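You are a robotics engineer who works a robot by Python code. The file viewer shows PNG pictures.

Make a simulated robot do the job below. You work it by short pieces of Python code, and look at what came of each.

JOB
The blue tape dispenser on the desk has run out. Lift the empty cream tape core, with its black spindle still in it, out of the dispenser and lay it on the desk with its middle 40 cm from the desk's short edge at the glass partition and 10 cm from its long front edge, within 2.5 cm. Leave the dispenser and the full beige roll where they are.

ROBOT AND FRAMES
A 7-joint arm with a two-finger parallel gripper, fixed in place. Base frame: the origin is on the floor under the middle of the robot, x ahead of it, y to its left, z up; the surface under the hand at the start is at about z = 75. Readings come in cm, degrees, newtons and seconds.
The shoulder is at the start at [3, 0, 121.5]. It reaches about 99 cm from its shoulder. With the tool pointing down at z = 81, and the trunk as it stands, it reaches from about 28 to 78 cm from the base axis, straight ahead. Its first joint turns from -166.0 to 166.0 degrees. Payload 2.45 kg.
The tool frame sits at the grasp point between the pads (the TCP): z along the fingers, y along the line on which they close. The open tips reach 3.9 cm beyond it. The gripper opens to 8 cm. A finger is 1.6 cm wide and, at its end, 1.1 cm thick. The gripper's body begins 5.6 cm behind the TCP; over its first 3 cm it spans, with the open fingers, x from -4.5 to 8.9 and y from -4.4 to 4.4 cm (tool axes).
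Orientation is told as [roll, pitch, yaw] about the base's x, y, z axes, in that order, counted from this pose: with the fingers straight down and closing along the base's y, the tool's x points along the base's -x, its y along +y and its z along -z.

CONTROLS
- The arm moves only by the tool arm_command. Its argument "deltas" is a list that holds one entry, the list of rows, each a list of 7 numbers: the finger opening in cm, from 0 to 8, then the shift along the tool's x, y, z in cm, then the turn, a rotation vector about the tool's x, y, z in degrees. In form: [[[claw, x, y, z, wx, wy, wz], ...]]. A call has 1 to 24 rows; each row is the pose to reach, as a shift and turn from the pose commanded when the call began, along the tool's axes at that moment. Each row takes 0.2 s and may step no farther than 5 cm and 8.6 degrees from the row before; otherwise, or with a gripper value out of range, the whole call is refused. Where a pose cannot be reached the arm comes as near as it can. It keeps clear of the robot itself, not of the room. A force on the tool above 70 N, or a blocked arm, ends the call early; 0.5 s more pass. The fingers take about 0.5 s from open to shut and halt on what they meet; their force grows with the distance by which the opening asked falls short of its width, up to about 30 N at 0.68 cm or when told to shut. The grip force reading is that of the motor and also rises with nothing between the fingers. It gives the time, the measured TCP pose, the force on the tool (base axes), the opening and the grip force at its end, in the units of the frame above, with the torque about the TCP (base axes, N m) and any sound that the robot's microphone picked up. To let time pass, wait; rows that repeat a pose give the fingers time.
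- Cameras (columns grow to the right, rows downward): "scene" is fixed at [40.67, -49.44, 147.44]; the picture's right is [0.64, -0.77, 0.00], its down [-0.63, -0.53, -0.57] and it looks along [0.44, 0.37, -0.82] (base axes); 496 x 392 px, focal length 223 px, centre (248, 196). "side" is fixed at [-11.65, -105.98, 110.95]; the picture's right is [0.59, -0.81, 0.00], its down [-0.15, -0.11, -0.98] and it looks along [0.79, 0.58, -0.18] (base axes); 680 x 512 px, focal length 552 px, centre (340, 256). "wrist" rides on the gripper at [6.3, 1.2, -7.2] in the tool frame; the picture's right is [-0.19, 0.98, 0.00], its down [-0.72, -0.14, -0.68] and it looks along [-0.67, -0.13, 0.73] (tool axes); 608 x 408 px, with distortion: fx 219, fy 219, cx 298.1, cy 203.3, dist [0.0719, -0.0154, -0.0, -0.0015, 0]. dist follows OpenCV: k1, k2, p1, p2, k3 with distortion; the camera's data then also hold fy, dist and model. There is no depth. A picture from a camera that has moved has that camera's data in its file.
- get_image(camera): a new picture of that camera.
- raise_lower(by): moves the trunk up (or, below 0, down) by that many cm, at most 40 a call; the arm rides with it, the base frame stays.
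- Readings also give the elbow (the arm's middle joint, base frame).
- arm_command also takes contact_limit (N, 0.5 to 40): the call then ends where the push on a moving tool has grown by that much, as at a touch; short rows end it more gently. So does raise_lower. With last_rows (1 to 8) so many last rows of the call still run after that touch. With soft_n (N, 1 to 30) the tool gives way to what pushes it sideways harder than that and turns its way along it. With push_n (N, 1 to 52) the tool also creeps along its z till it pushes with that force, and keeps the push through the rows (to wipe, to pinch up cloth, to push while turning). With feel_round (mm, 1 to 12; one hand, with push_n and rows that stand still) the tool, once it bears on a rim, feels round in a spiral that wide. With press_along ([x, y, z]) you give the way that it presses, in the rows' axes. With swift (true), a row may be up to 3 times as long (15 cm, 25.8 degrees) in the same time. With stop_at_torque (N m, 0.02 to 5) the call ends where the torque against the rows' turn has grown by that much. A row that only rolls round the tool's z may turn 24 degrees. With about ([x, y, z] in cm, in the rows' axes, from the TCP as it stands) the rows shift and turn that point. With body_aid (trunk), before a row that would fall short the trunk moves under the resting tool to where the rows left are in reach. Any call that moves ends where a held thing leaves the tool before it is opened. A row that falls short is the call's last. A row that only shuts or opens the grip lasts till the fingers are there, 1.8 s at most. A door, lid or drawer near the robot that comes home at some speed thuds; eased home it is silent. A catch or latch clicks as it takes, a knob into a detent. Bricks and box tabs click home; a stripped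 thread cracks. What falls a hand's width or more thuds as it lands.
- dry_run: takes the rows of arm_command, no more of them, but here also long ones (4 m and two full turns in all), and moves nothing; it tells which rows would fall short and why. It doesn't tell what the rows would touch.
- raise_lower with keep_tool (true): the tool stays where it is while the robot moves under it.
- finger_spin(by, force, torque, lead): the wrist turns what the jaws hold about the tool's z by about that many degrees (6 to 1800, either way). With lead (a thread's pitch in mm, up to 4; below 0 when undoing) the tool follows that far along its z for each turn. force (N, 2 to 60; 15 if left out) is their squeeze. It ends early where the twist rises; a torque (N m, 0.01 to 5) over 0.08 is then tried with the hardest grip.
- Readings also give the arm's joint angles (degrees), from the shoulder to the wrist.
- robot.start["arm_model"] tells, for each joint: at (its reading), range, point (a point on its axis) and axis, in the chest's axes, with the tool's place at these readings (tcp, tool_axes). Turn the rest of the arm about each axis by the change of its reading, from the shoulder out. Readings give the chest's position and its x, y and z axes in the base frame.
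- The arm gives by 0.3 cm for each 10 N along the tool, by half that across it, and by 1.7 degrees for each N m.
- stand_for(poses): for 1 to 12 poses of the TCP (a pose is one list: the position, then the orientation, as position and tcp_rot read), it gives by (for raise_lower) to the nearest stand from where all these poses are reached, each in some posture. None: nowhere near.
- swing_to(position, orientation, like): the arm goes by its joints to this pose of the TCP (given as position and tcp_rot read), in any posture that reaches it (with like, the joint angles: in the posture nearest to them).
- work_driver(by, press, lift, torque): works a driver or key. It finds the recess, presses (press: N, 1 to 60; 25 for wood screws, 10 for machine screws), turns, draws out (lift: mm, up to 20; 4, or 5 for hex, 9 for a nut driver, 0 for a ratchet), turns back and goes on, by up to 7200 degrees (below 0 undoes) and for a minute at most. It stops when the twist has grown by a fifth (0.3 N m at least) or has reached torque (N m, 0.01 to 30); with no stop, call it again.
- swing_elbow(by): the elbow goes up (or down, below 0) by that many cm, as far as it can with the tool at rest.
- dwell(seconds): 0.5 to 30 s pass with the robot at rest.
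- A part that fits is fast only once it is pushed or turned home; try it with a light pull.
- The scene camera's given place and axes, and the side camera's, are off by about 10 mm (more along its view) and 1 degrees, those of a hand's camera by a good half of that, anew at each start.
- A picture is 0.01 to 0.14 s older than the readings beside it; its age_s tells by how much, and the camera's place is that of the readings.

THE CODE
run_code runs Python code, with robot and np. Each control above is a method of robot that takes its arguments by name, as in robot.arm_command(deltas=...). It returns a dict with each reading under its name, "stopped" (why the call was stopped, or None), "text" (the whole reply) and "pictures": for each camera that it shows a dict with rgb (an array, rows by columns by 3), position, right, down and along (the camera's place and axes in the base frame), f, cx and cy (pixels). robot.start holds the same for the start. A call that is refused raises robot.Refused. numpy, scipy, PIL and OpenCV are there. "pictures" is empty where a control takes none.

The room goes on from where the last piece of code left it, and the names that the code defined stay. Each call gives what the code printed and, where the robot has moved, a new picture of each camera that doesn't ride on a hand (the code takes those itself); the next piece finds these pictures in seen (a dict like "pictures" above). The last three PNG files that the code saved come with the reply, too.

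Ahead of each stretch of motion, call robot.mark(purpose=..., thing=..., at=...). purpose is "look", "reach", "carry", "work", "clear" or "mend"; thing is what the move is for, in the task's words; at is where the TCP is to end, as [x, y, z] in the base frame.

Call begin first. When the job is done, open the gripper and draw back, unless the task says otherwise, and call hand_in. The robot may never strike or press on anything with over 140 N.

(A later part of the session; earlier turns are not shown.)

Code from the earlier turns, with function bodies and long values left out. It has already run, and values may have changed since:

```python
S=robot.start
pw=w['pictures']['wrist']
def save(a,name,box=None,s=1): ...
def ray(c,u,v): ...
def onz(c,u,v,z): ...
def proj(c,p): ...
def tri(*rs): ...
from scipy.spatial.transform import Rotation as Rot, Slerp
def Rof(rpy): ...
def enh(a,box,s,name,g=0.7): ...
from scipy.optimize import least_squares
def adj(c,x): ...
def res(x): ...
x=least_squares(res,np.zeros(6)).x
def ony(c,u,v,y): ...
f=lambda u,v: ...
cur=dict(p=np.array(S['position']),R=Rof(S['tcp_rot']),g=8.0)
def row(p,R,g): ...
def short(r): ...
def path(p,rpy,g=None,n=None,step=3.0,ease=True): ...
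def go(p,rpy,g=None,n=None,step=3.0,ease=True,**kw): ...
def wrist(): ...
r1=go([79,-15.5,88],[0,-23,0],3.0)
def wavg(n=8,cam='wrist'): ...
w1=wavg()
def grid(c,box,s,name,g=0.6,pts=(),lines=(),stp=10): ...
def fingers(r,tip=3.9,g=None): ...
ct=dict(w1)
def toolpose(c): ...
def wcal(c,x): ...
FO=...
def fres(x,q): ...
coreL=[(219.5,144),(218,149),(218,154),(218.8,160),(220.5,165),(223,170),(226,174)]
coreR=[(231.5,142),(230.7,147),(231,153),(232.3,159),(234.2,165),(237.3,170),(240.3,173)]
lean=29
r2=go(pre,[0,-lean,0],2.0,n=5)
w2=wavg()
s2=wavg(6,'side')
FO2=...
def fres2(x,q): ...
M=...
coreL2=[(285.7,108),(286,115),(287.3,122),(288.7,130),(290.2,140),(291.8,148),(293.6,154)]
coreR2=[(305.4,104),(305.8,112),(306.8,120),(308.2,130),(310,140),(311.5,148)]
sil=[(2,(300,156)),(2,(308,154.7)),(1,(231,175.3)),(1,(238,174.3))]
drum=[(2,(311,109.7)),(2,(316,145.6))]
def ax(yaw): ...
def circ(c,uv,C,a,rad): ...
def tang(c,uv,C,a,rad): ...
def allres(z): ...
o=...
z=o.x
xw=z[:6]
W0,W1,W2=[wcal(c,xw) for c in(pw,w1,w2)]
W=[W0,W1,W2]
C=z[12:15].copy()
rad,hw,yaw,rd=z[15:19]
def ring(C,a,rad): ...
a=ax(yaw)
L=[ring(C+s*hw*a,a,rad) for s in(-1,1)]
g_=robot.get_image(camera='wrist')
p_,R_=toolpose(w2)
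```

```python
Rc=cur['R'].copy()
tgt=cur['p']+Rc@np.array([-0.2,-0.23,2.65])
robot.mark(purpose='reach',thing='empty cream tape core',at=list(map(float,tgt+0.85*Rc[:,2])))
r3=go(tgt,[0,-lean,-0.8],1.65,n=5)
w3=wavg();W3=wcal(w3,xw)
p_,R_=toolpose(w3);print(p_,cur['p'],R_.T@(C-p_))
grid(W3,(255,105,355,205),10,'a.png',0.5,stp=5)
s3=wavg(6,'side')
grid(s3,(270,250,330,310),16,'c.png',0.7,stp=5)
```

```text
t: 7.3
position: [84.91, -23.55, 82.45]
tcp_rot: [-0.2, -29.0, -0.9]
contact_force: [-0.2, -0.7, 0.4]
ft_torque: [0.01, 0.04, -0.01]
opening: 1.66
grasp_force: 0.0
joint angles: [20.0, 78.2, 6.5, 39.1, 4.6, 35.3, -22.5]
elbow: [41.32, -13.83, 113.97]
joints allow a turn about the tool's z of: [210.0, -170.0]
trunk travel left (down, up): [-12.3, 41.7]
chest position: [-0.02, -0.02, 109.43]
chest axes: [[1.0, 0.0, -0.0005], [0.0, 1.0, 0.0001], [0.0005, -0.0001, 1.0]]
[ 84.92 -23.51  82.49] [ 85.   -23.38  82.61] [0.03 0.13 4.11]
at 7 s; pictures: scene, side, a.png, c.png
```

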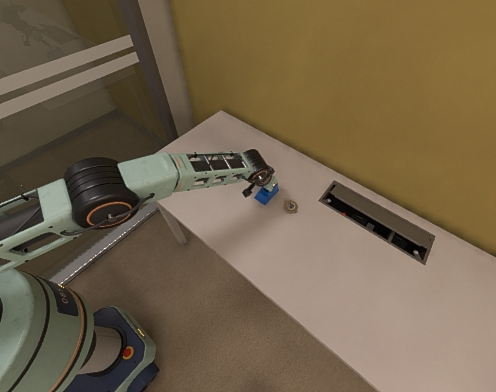

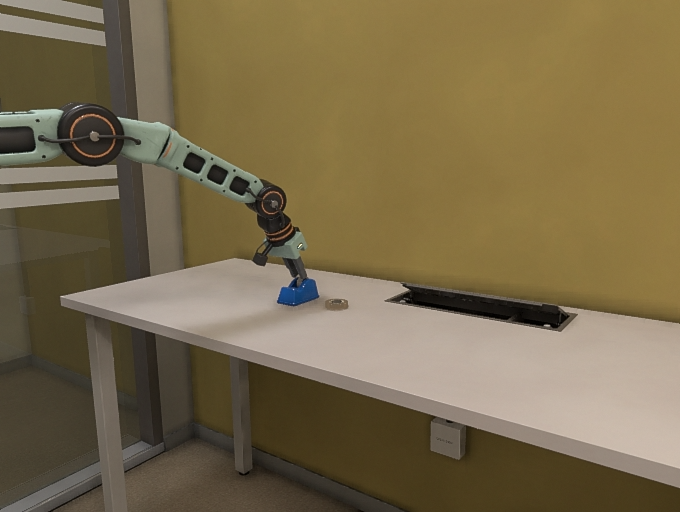

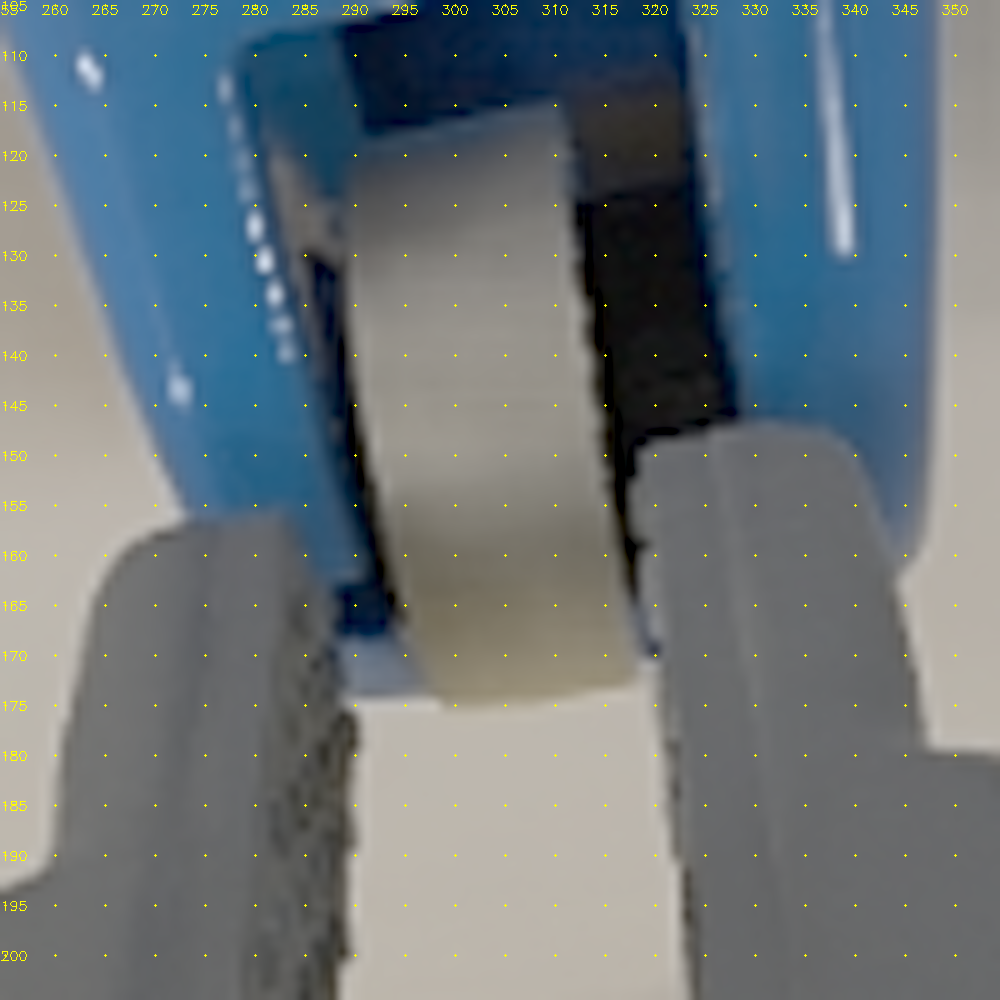

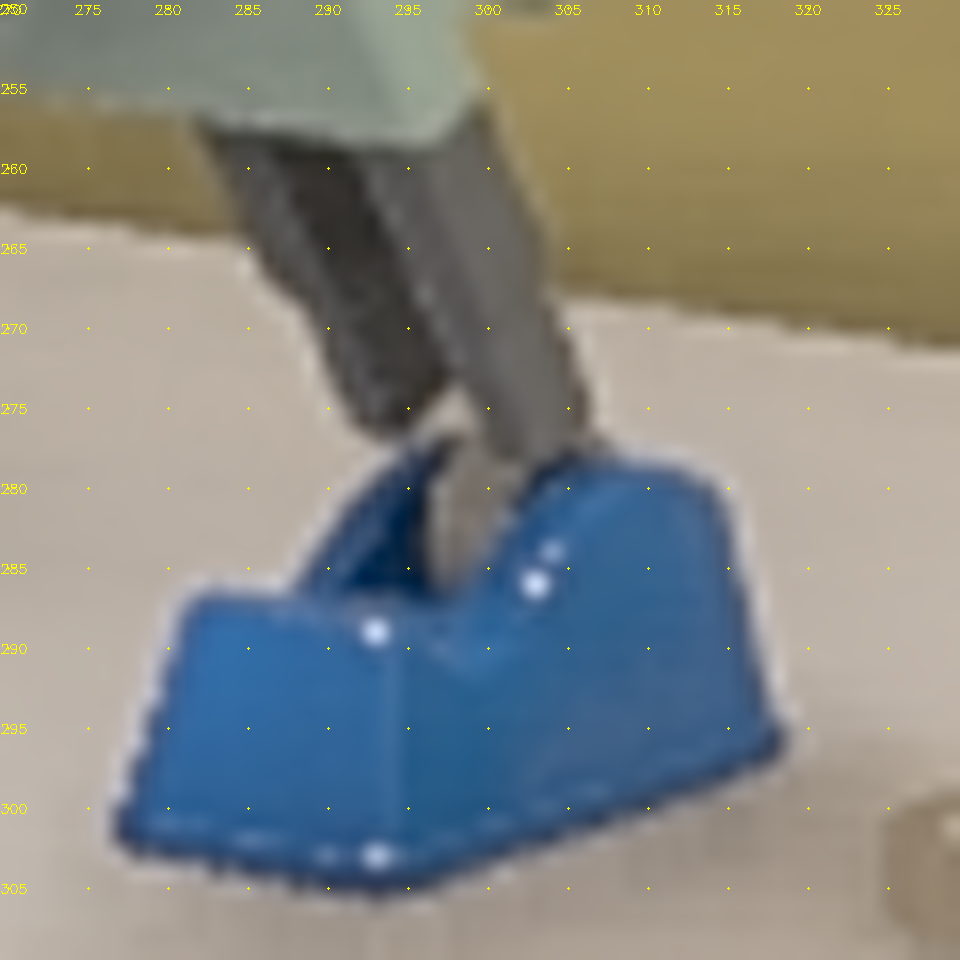

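```python
cL3=[(289.3,123),(289.3,132),(290,140),(291.6,150),(293.8,160),(296.5,169)]
cR3=[(311.3,117),(311.8,125),(312.8,135),(314,145),(315.3,155),(317,165)]
def rs(q):
    a=ax(q[3]);Cq=q[:3]
    return np.r_[[circ(W3,uv,Cq-hw*a,a,rad) for uv in cL3],[circ(W3,uv,Cq+hw*a,a,rad) for uv in cR3],[tang(W3,uv,Cq,a,rad) for uv in[(301,175.5),(315,173.3)]],tang(W3,(318,123.7),Cq,a,rd),(q[3]+.9)/2]
o=least_squares(rs,np.r_[C,-.9]);print(o.x,R_.T@(o.x[:3]-p_),o.fun)
print('pads',[R_.T@(ony(W3,*uv,y)-p_) for uv,y in[((283.2,155.5),p_[1]-.91)]])
c_=adj(ct,xw)
for t in(1.8,1.9,2.0): print(t,proj(c_,[.73,-.91,t]),proj(c_,[.73,.91,t]))
```

```text
[ 87.22 -23.49  78.87  -0.83] [-0.25  0.08  4.28] [-0.27 -0.    0.2   0.16 -0.03 -0.38  0.15 -0.35 -0.08  0.13  0.36  0.35
  0.06  0.12  0.2   0.04]
pads [array([ 0.81, -0.9 ,  1.81])]
1.8 [283.36 157.06] [318.86 150.71]
1.9 [283.47 156.04] [318.74 149.71]
2.0 [283.58 155.03] [318.62 148.72]
at 7 s; pictures: none, as the robot has not moved
```

```python
def fbox(p,R,g,tip):
    L=[]
    for s in(-1,1):
        a_,b_=s*(g/2+.05),s*(g/2+1.1)
        L.append([p+R@np.array(q) for q in[(.75,a_,tip),(.75,b_,tip),(-.75,b_,tip),(-.75,a_,tip),(.75,a_,tip)]])
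        for x_ in(-.75,.75):
            for y_ in(a_,b_): L.append([p+R@np.array(q) for q in[(x_,y_,tip),(x_,y_,tip-2)]])
    return L
S3=adj(s3,x)
L=fbox(p_,R_,1.66,1.92)+[ring(C+s*hw*ax(-.9),ax(-.9),rad) for s in(-1,1)]
print(proj(S3,C),proj(S3,p_+R_@[0,0,1.92]))
S3['cx']+=299.1-proj(S3,p_+R_@[0,0,1.92])[0];S3['cy']+=275.9-proj(S3,p_+R_@[0,0,1.92])[1]
grid(S3,(280,260,322,296),26,'c.png',0.7,stp=5,lines=L)
```

```text
[307.11 282.97] [304.42 275.95]
at 7 s; pictures: c.png
```

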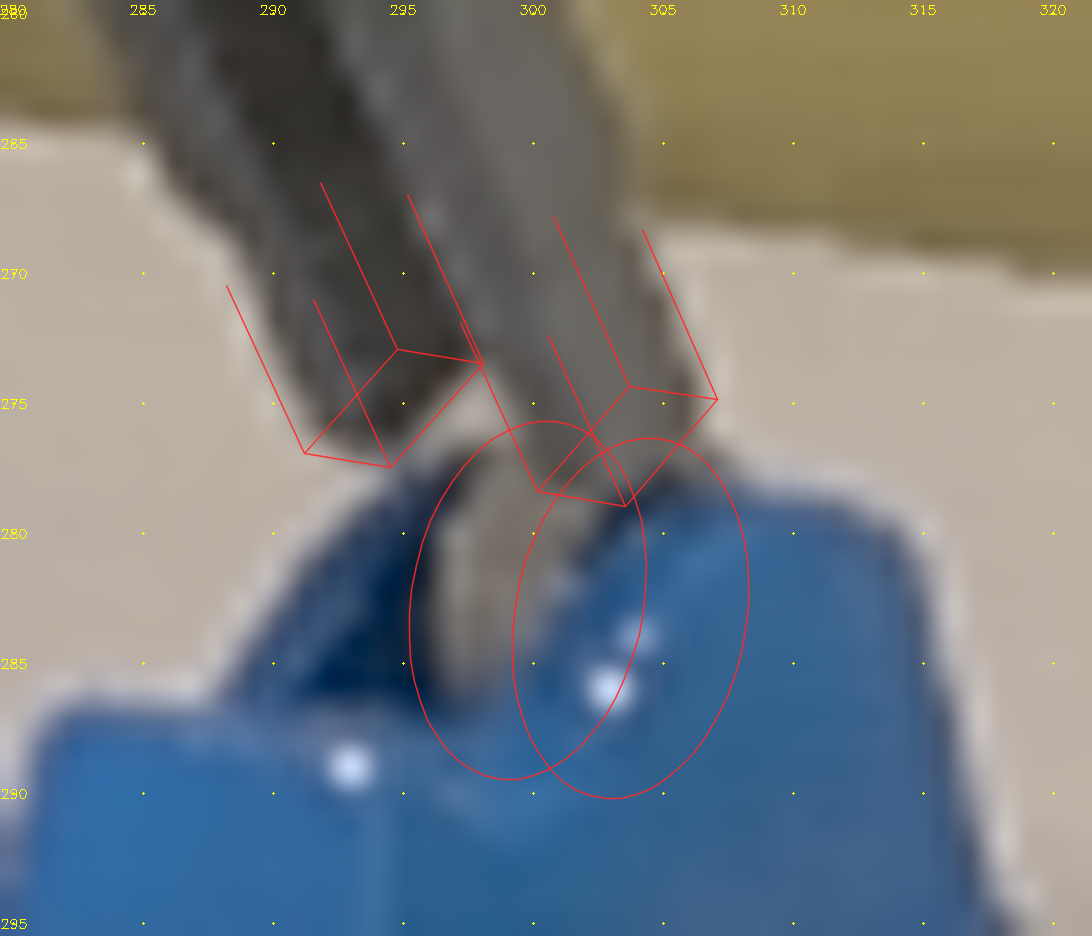

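```python
Rc=cur['R'].copy();p0=cur['p'].copy()
robot.mark(purpose='reach',thing='empty cream tape core',at=list(map(float,p0+Rc@[-.1,.09,1.0])))
zs=[.25,.48,.64,.75]+list(np.arange(.82,1.32,.07))
rows=[[1.65,-.1,.09,float(d),0,0,0] for d in zs]
r4=robot.arm_command(deltas=[rows],contact_limit=2.0);print(r4['text'])
print(Rc.T@(np.array(r4['position'])-p0))
w4=wavg();W4=wcal(w4,xw)
grid(W4,(255,105,355,205),10,'a.png',0.5,stp=5)
s4=wavg(6,'side')
grid(s4,(270,250,330,310),16,'c.png',0.7,stp=5)
```

```text
t: 9.6
position: [85.37, -23.43, 81.68]
tcp_rot: [-0.2, -29.1, -0.9]
contact_force: [0.3, 0.3, 0.3]
ft_torque: [0.0, -0.02, 0.01]
opening: 1.66
grasp_force: 0.0
joint angles: [19.6, 80.6, 6.4, 35.1, 4.6, 36.7, -22.1]
elbow: [41.23, -13.1, 112.32]
joints allow a turn about the tool's z of: [210.0, -160.0]
trunk travel left (down, up): [-12.4, 41.6]
chest position: [-0.03, -0.01, 109.43]
chest axes: [[1.0, 0.0, -0.0003], [0.0, 1.0, 0.0], [0.0003, 0.0, 1.0]]
stopped in row 9: the force on the tool changed by as much as was asked; the commanded pose now lies on the row's line, as far along as the tool got
[ 0.13 -0.04  1.  ]
at 10 s; pictures: scene, side, a.png, c.png
```

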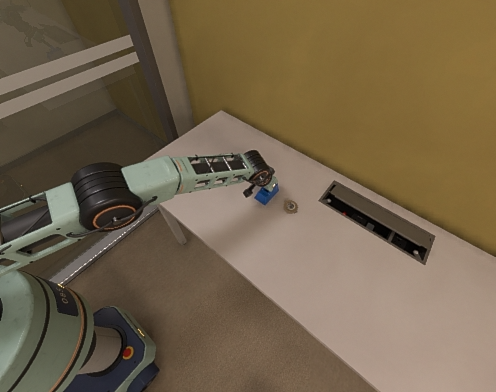

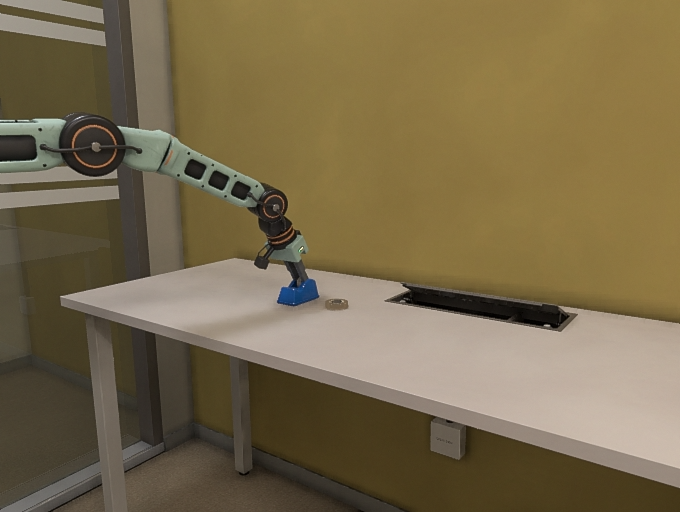

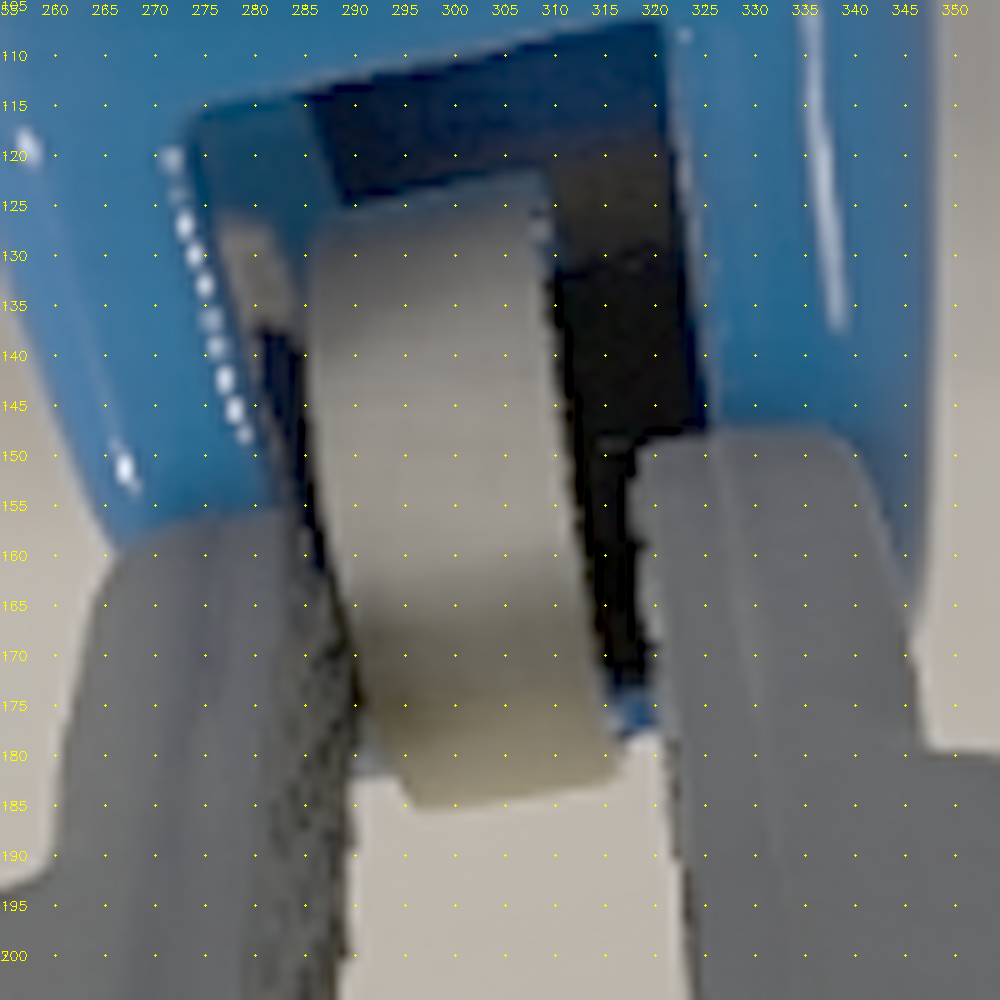

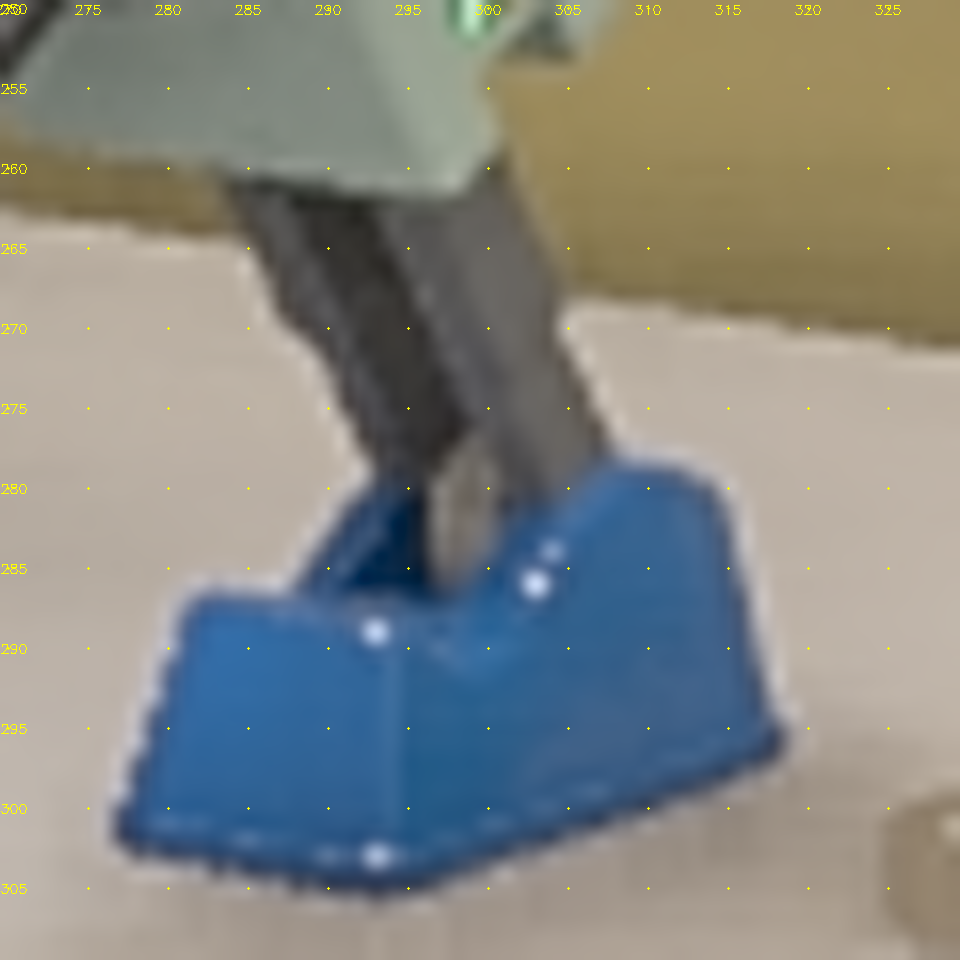

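```python
robot.mark(purpose='reach',thing='empty cream tape core',at=[85.45,-23.45,81.6])
rows=[[0.88,0,-.05,.06,0,0,0],[0.88,0,-.05,.12,0,0,0],[0.88,0,-.05,.12,0,0,0],[0.88,0,-.05,.12,0,0,0]]
r5=robot.arm_command(deltas=[rows]);print(r5['text'])
w5=wavg();W5=wcal(w5,xw)
grid(W5,(255,105,355,205),10,'a.png',0.5,stp=5)
```

```text
t: 11.0
position: [85.41, -23.45, 81.63]
tcp_rot: [-0.2, -28.9, -0.8]
contact_force: [0.2, -0.4, 1.6]
mean force: [-0.82, 0.01, 0.85]
ft_torque: [-0.01, 0.01, 0.01]
opening: 1.22
grasp_force: 12.3
joint angles: [19.5, 80.9, 6.4, 34.6, 4.6, 36.9, -22.2]
elbow: [41.64, -13.26, 112.06]
joints allow a turn about the tool's z of: [210.0, -160.0]
trunk travel left (down, up): [-12.4, 41.6]
chest position: [-0.04, -0.01, 109.43]
chest axes: [[1.0, 0.0, -0.0003], [0.0, 1.0, 0.0], [0.0003, 0.0, 1.0]]
at 11 s; pictures: scene, side, a.png
```

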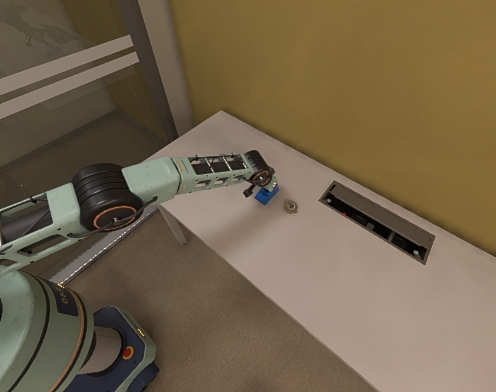

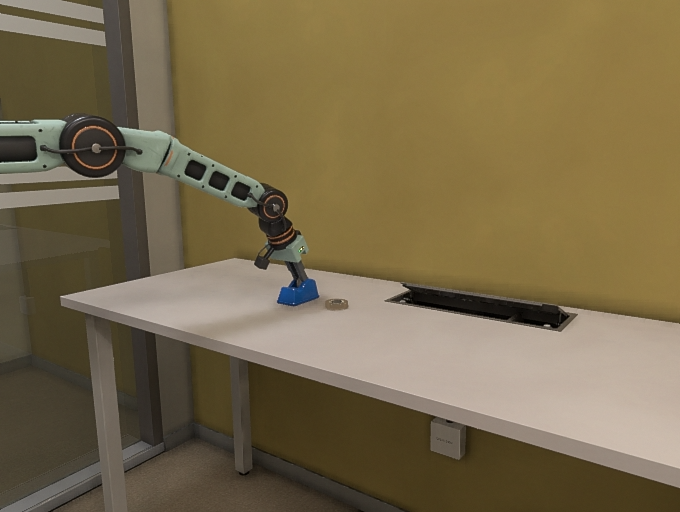

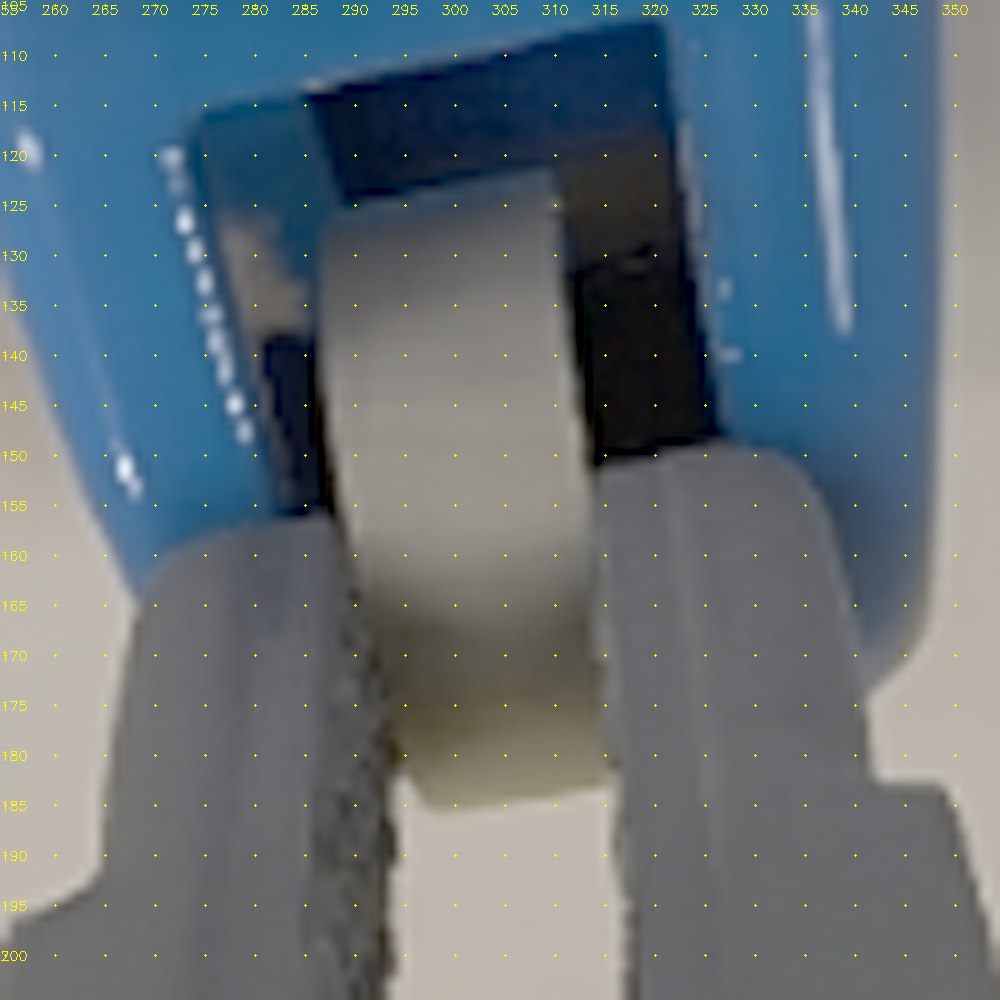

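```python
cur.update(p=np.array([85.45,-23.43,81.65]),g=0.88)
robot.mark(purpose='carry',thing='empty cream tape core with its black spindle',at=[85.45,-23.43,86.2])
p0=cur['p'].copy()
rows=[row(p0+[0,0,h],cur['R'],.88) for h in(.2,.45,.75,1.1,1.5,2,2.5,3,3.5,4,4.5)]
r6=robot.arm_command(deltas=[rows],contact_limit=5);print(r6['text'])
cur['p']=p0+[0,0,4.5] if not r6['stopped'] else np.array(r6['position'])
w6=wavg();W6=wcal(w6,xw)
grid(W6,(240,40,370,205),7,'a.png',0.5,stp=10)
s6=wavg(6,'side')
grid(s6,(270,240,330,310),14,'c.png',0.7,stp=5)
```

```text
t: 13.7
position: [85.55, -23.38, 86.18]
tcp_rot: [-0.2, -28.9, -0.8]
contact_force: [-1.2, -1.0, 0.1]
ft_torque: [0.0, 0.01, -0.04]
opening: 1.22
grasp_force: 12.1
joint angles: [19.6, 76.2, 6.2, 37.5, 4.5, 38.7, -21.5]
elbow: [41.08, -13.24, 115.41]
joints allow a turn about the tool's z of: [210.0, -170.0]
trunk travel left (down, up): [-12.4, 41.6]
chest position: [-0.03, -0.01, 109.43]
chest axes: [[1.0, 0.0, -0.0003], [0.0, 1.0, 0.0], [0.0003, 0.0, 1.0]]
at 14 s; pictures: scene, side, a.png, c.png
```

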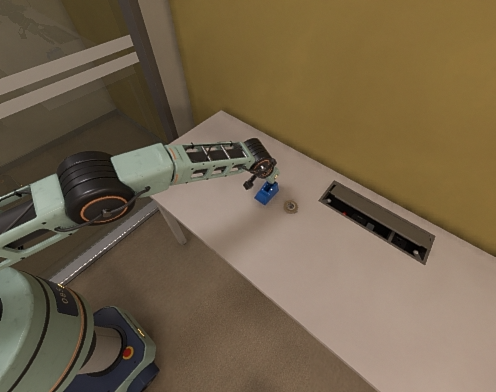

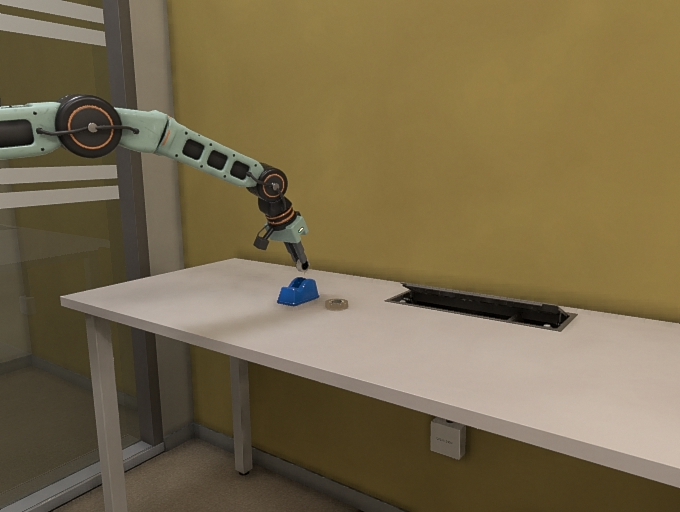

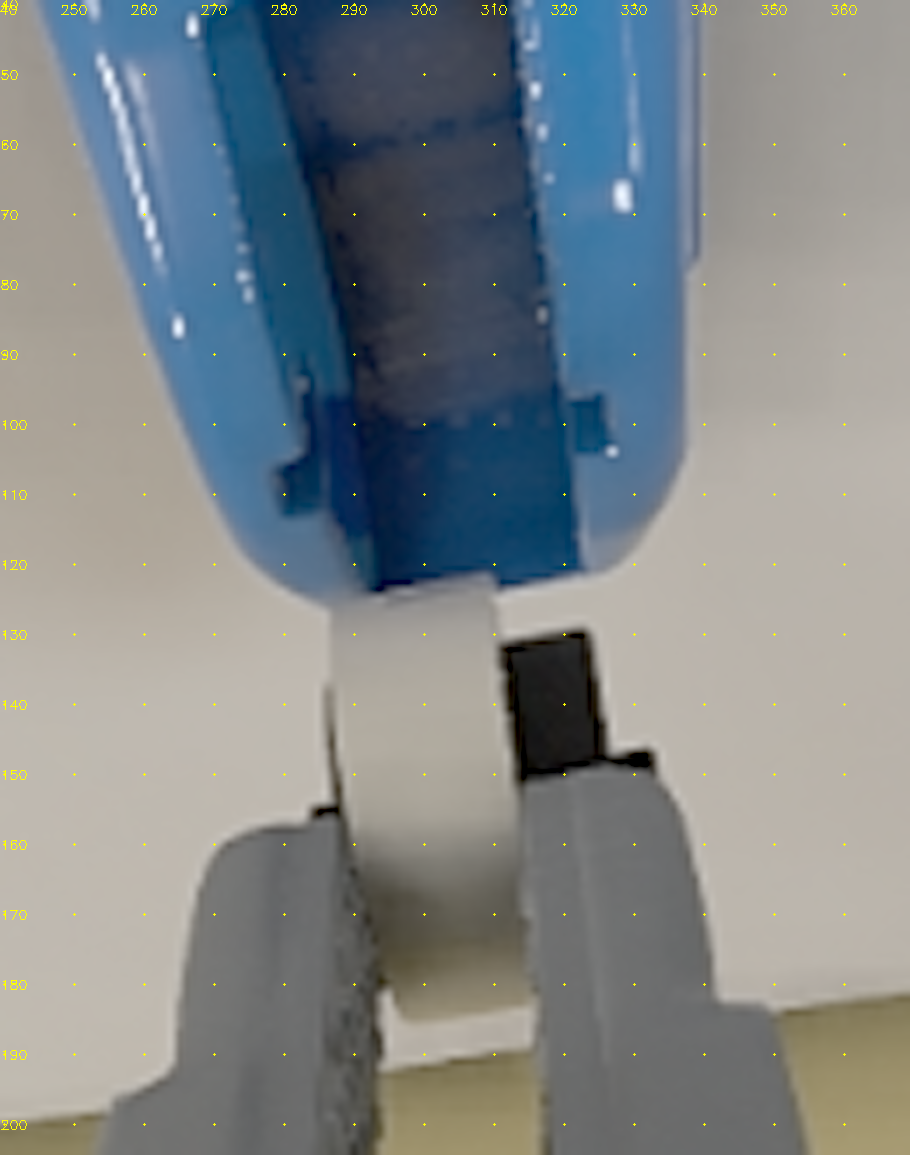

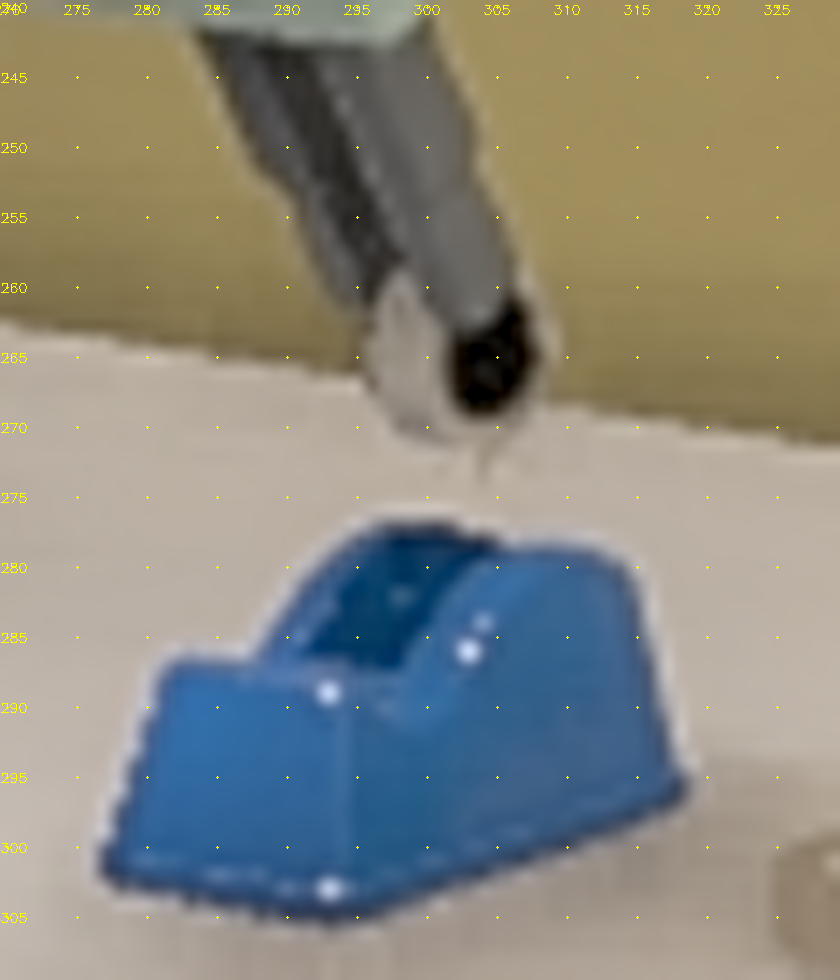

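```python
T=np.array([64.8,-9.9,81.0])
robot.mark(purpose='carry',thing='empty cream tape core with its black spindle',at=[64.8,-9.9,79.8])
p0=cur['p'].copy();R1=Rof([0,0,0]);rv=Rot.from_matrix(cur['R'].T@R1).as_rotvec()
rows=[];N=14
for i in range(1,N+1):
    t=i/N;s=t*t*(3-2*t);u=max(0,(t-.35)/.65);sz=u*u*(3-2*u)
    p=p0+(T-p0)*np.array([s,s,sz])
    rows.append(row(p,cur['R']@Rot.from_rotvec(s*rv).as_matrix(),.88))
print(robot.dry_run(deltas=[rows])['text'])
r7=robot.arm_command(deltas=[rows]);print(r7['text'])
cur.update(p=T.copy(),R=R1)
w7=wavg();W7=wcal(w7,xw)
save(w7['rgb'],'b.png',None,2)
grid(W7,(255,85,355,205),8,'a.png',0.5,stp=10)
s7=wavg(6,'side');u,v=proj(adj(s7,x),T-[0,0,3]).astype(int)
grid(s7,(u-35,v-35,u+35,v+30),14,'c.png',0.7,stp=5)
```

```text
every row is in reach
t: 16.9
position: [64.82, -9.91, 81.08]
tcp_rot: [0.0, 0.2, -0.3]
contact_force: [-0.1, -0.8, 0.0]
ft_torque: [0.02, -0.03, 0.01]
opening: 1.22
grasp_force: 11.4
joint angles: [8.5, 57.0, -0.9, 84.2, 1.2, 38.9, -9.7]
elbow: [38.92, -5.27, 128.04]
joints allow a turn about the tool's z of: [220.0, -200.0]
trunk travel left (down, up): [-12.4, 41.6]
chest position: [-0.04, -0.0, 109.43]
chest axes: [[1.0, 0.0, -0.0003], [0.0, 1.0, -0.0001], [0.0003, 0.0001, 1.0]]
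at 17 s; pictures: scene, side, b.png, a.png, c.png
```

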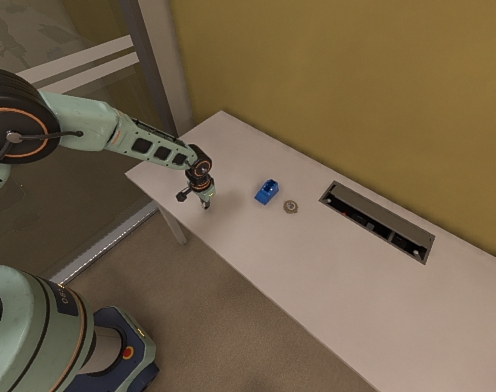

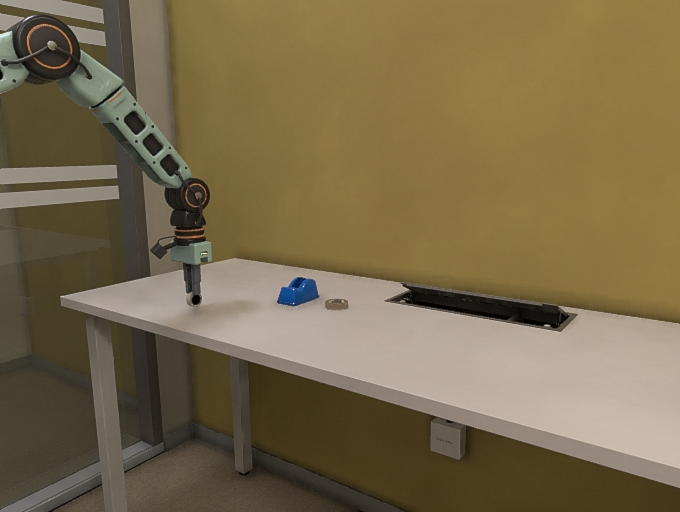

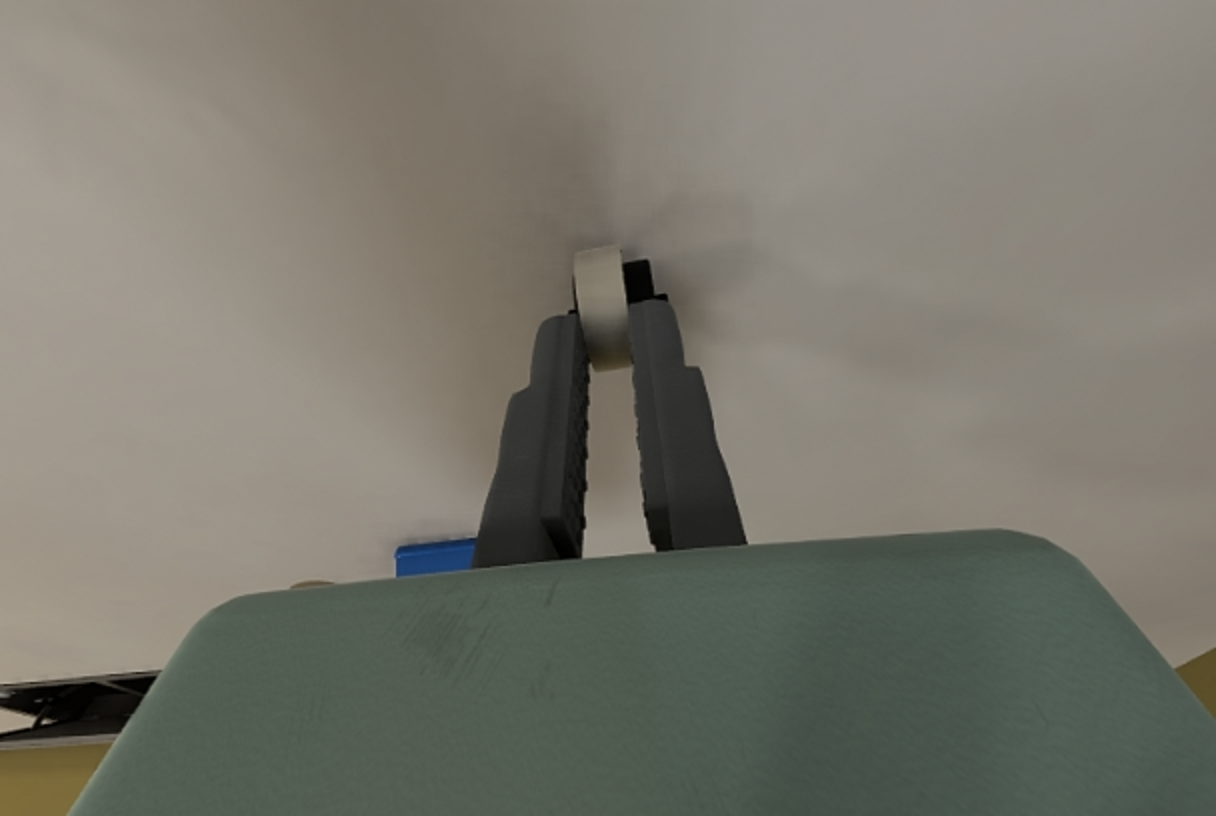

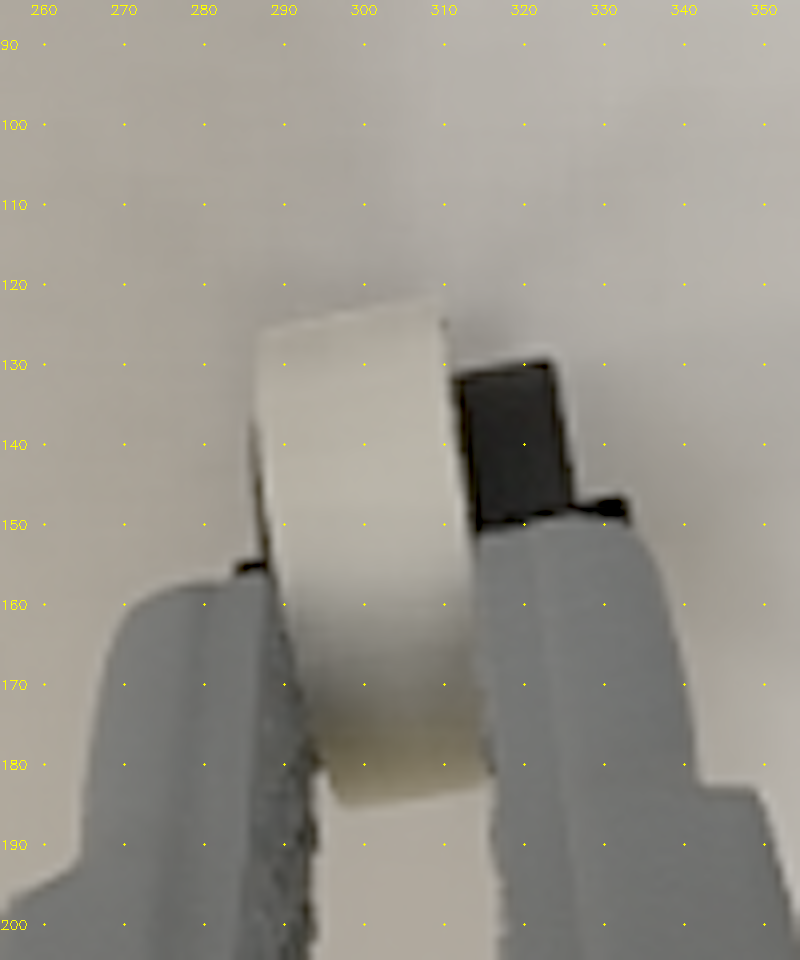

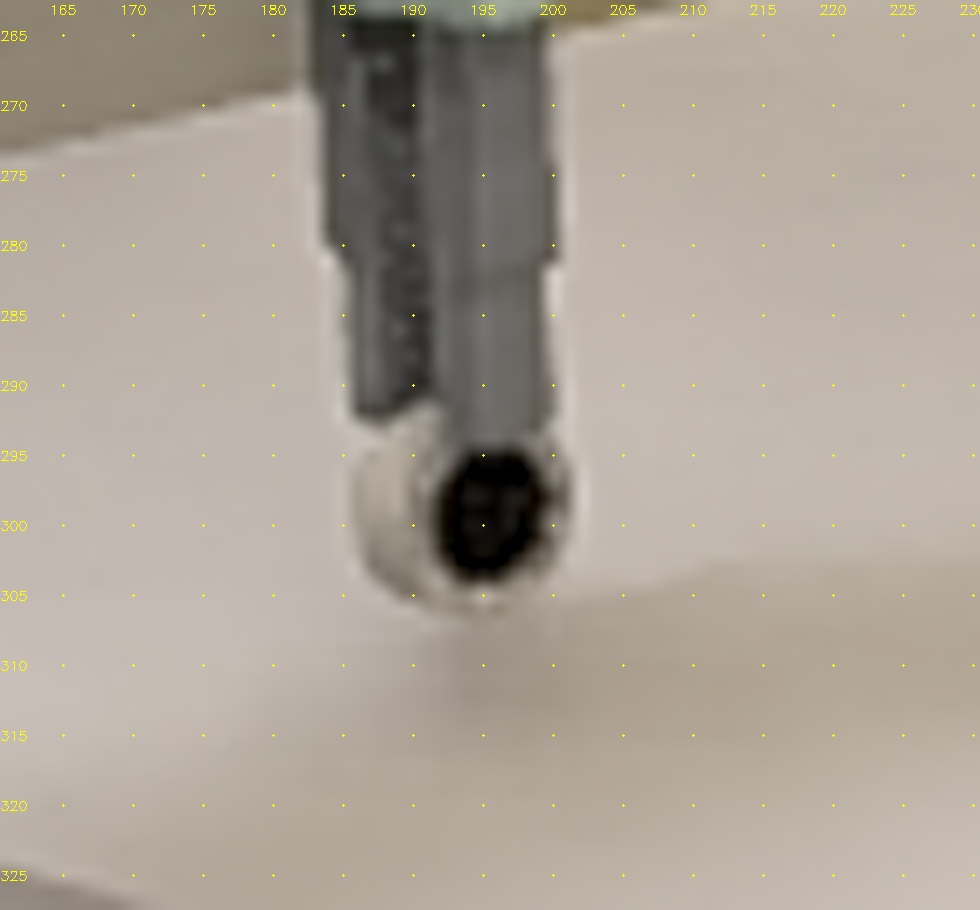

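```python
robot.mark(purpose='carry',thing='empty cream tape core with its black spindle',at=[64.8,-9.9,79.8])
zs=[.3,.55,.72,.85]+list(np.arange(.94,1.9,.08))
rows=[[.88,0,0,float(d),0,0,0] for d in zs]
r8=robot.arm_command(deltas=[rows],contact_limit=2.0);print(r8['text'])
w8=wavg();W8=wcal(w8,xw)
grid(W8,(255,85,355,205),8,'a.png',0.5,stp=10)
s8=wavg(6,'side')
grid(s8,(u-35,v-35,u+35,v+30),14,'c.png',0.7,stp=5)
c8=wavg(6,'scene')
grid(c8,(180,185,235,230),18,'b.png',0.7,stp=5,pts=[[64.8,-9.9,76.7]])
```

```text
t: 19.5
position: [64.8, -9.92, 79.83]
tcp_rot: [0.0, 0.2, -0.3]
contact_force: [0.8, -0.2, 0.8]
ft_torque: [0.0, 0.0, 0.01]
opening: 1.22
grasp_force: 12.2
joint angles: [8.5, 58.4, -0.9, 83.7, 1.3, 38.1, -9.7]
elbow: [39.27, -5.49, 127.83]
joints allow a turn about the tool's z of: [220.0, -200.0]
trunk travel left (down, up): [-12.4, 41.6]
chest position: [-0.04, -0.01, 109.43]
chest axes: [[1.0, 0.0, -0.0003], [0.0, 1.0, 0.0], [0.0003, 0.0, 1.0]]
stopped in row 10: the force on the tool changed by as much as was asked; the commanded pose now lies on the row's line, as far along as the tool got
at 19 s; pictures: scene, side, a.png, c.png, b.png
```

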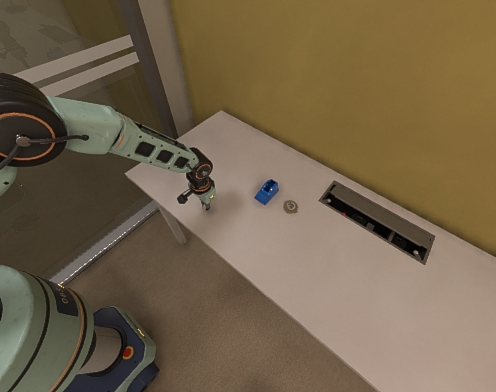

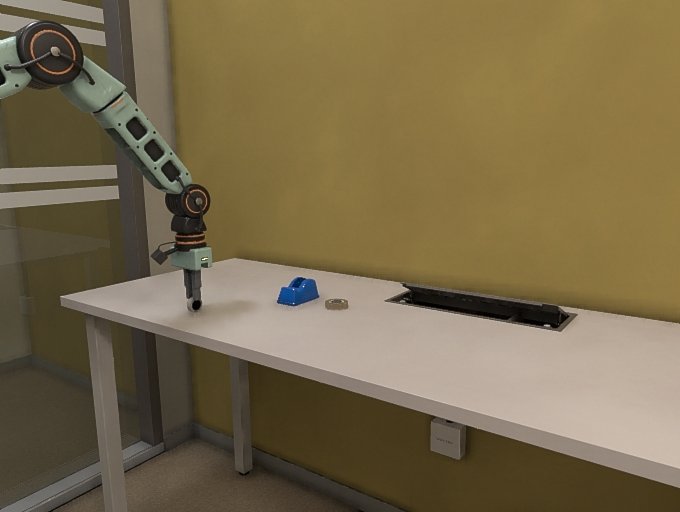

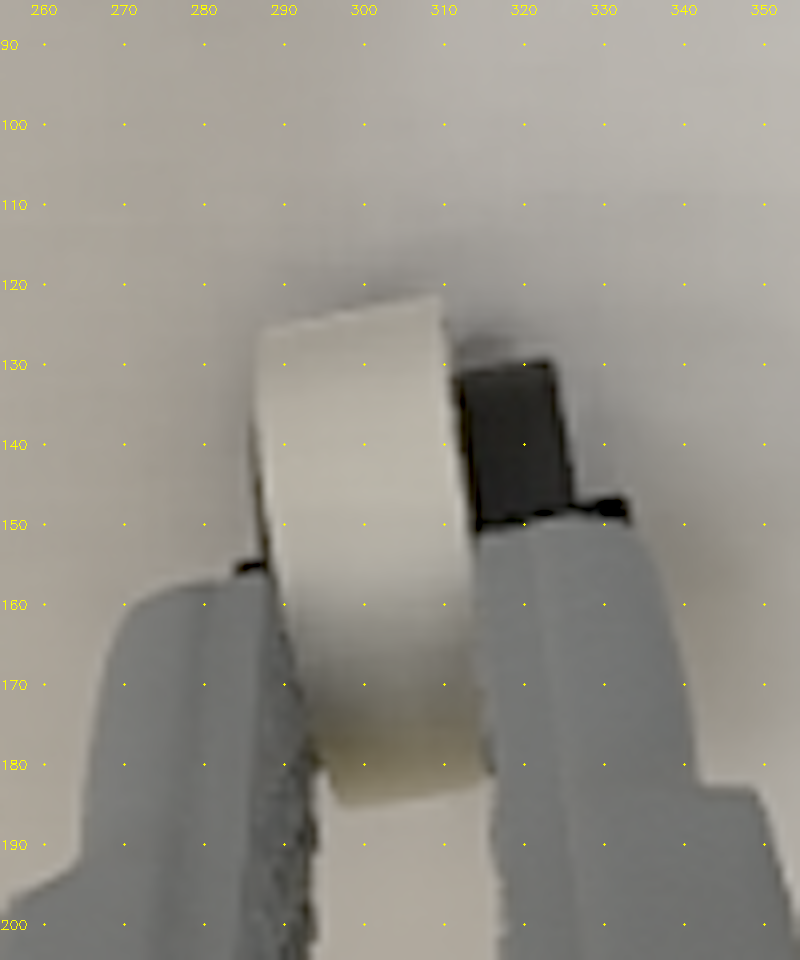

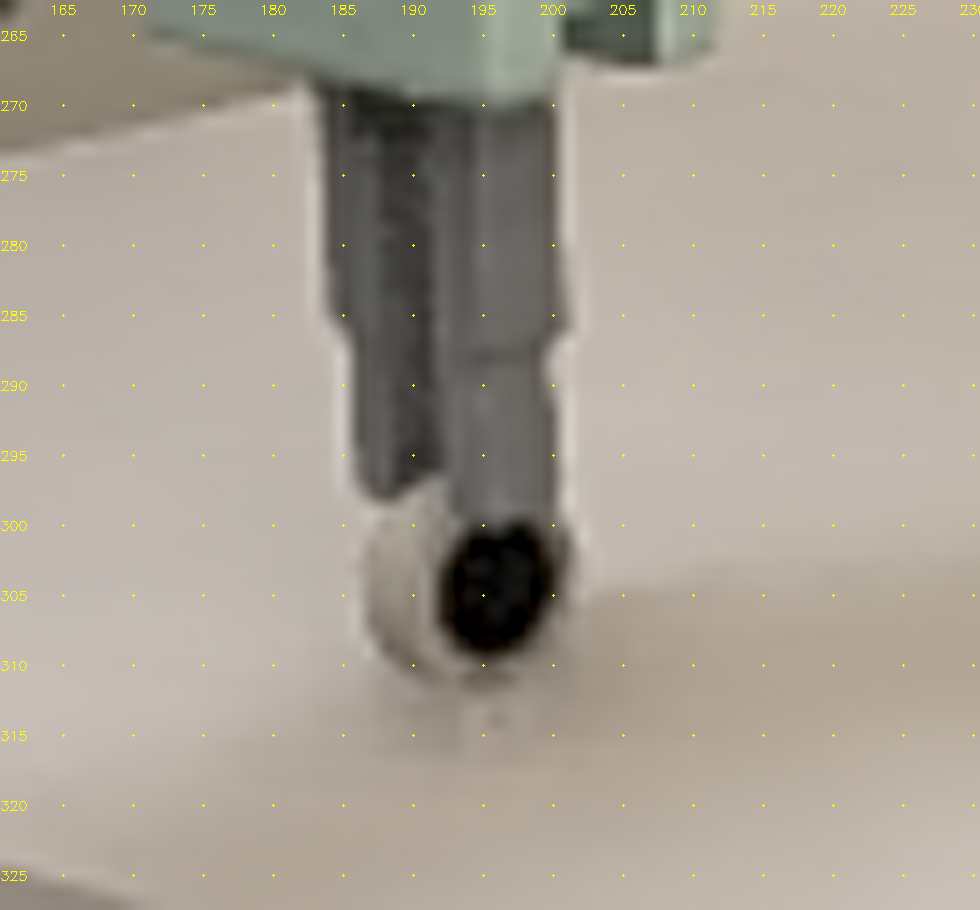

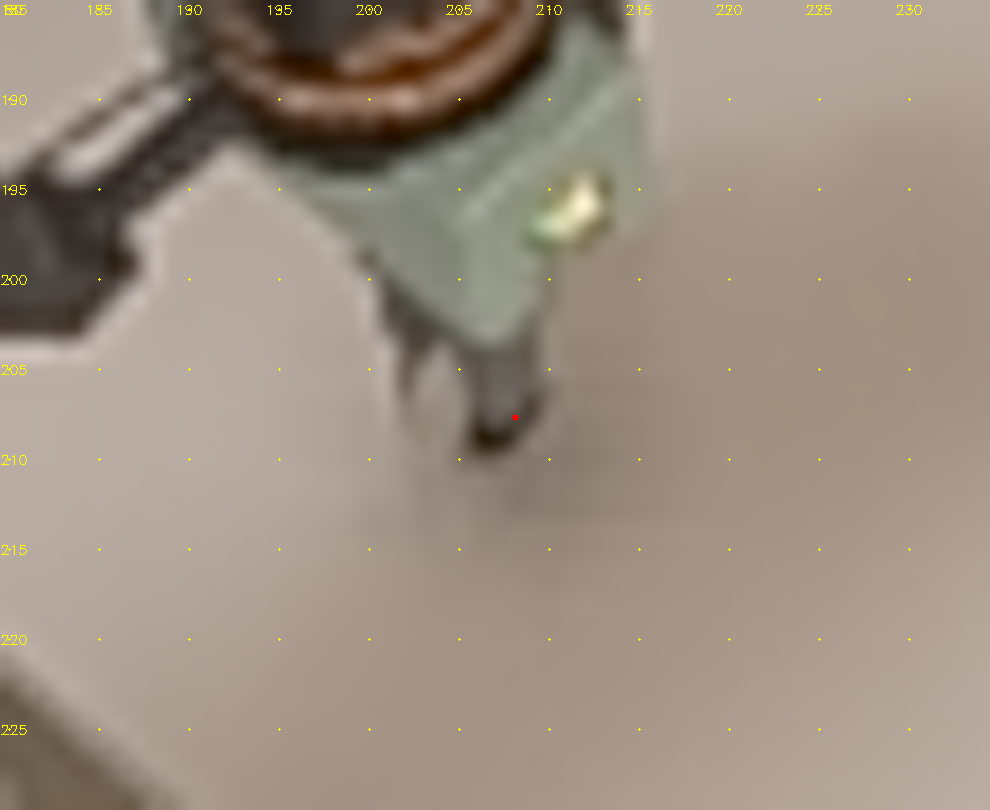

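```python
robot.mark(purpose='clear',thing='empty cream tape core with its black spindle',at=[64.8,-9.9,92.0])
r9=robot.arm_command(deltas=[[[1.48,0,0,0,0,0,0]]]);print(r9['text'])
w9=wavg();W9=wcal(w9,xw)
grid(W9,(255,85,355,205),8,'a.png',0.5,stp=10)
s9=wavg(6,'side')
grid(s9,(u-35,v-35,u+35,v+30),14,'c.png',0.7,stp=5)
```

```text
t: 20.0
position: [64.83, -9.91, 79.8]
tcp_rot: [0.1, 0.2, -0.3]
contact_force: [-0.7, -0.4, 0.7]
mean force: [-0.49, 0.29, 1.05]
ft_torque: [0.01, 0.0, -0.04]
opening: 1.47
grasp_force: 0.1
joint angles: [8.5, 58.5, -0.9, 83.6, 1.3, 38.2, -9.7]
elbow: [39.36, -5.7, 127.52]
joints allow a turn about the tool's z of: [220.0, -200.0]
trunk travel left (down, up): [-12.4, 41.6]
chest position: [-0.03, -0.01, 109.43]
chest axes: [[1.0, 0.0, -0.0003], [0.0, 1.0, 0.0], [0.0003, 0.0, 1.0]]
at 20 s; pictures: scene, side, a.png, c.png
```

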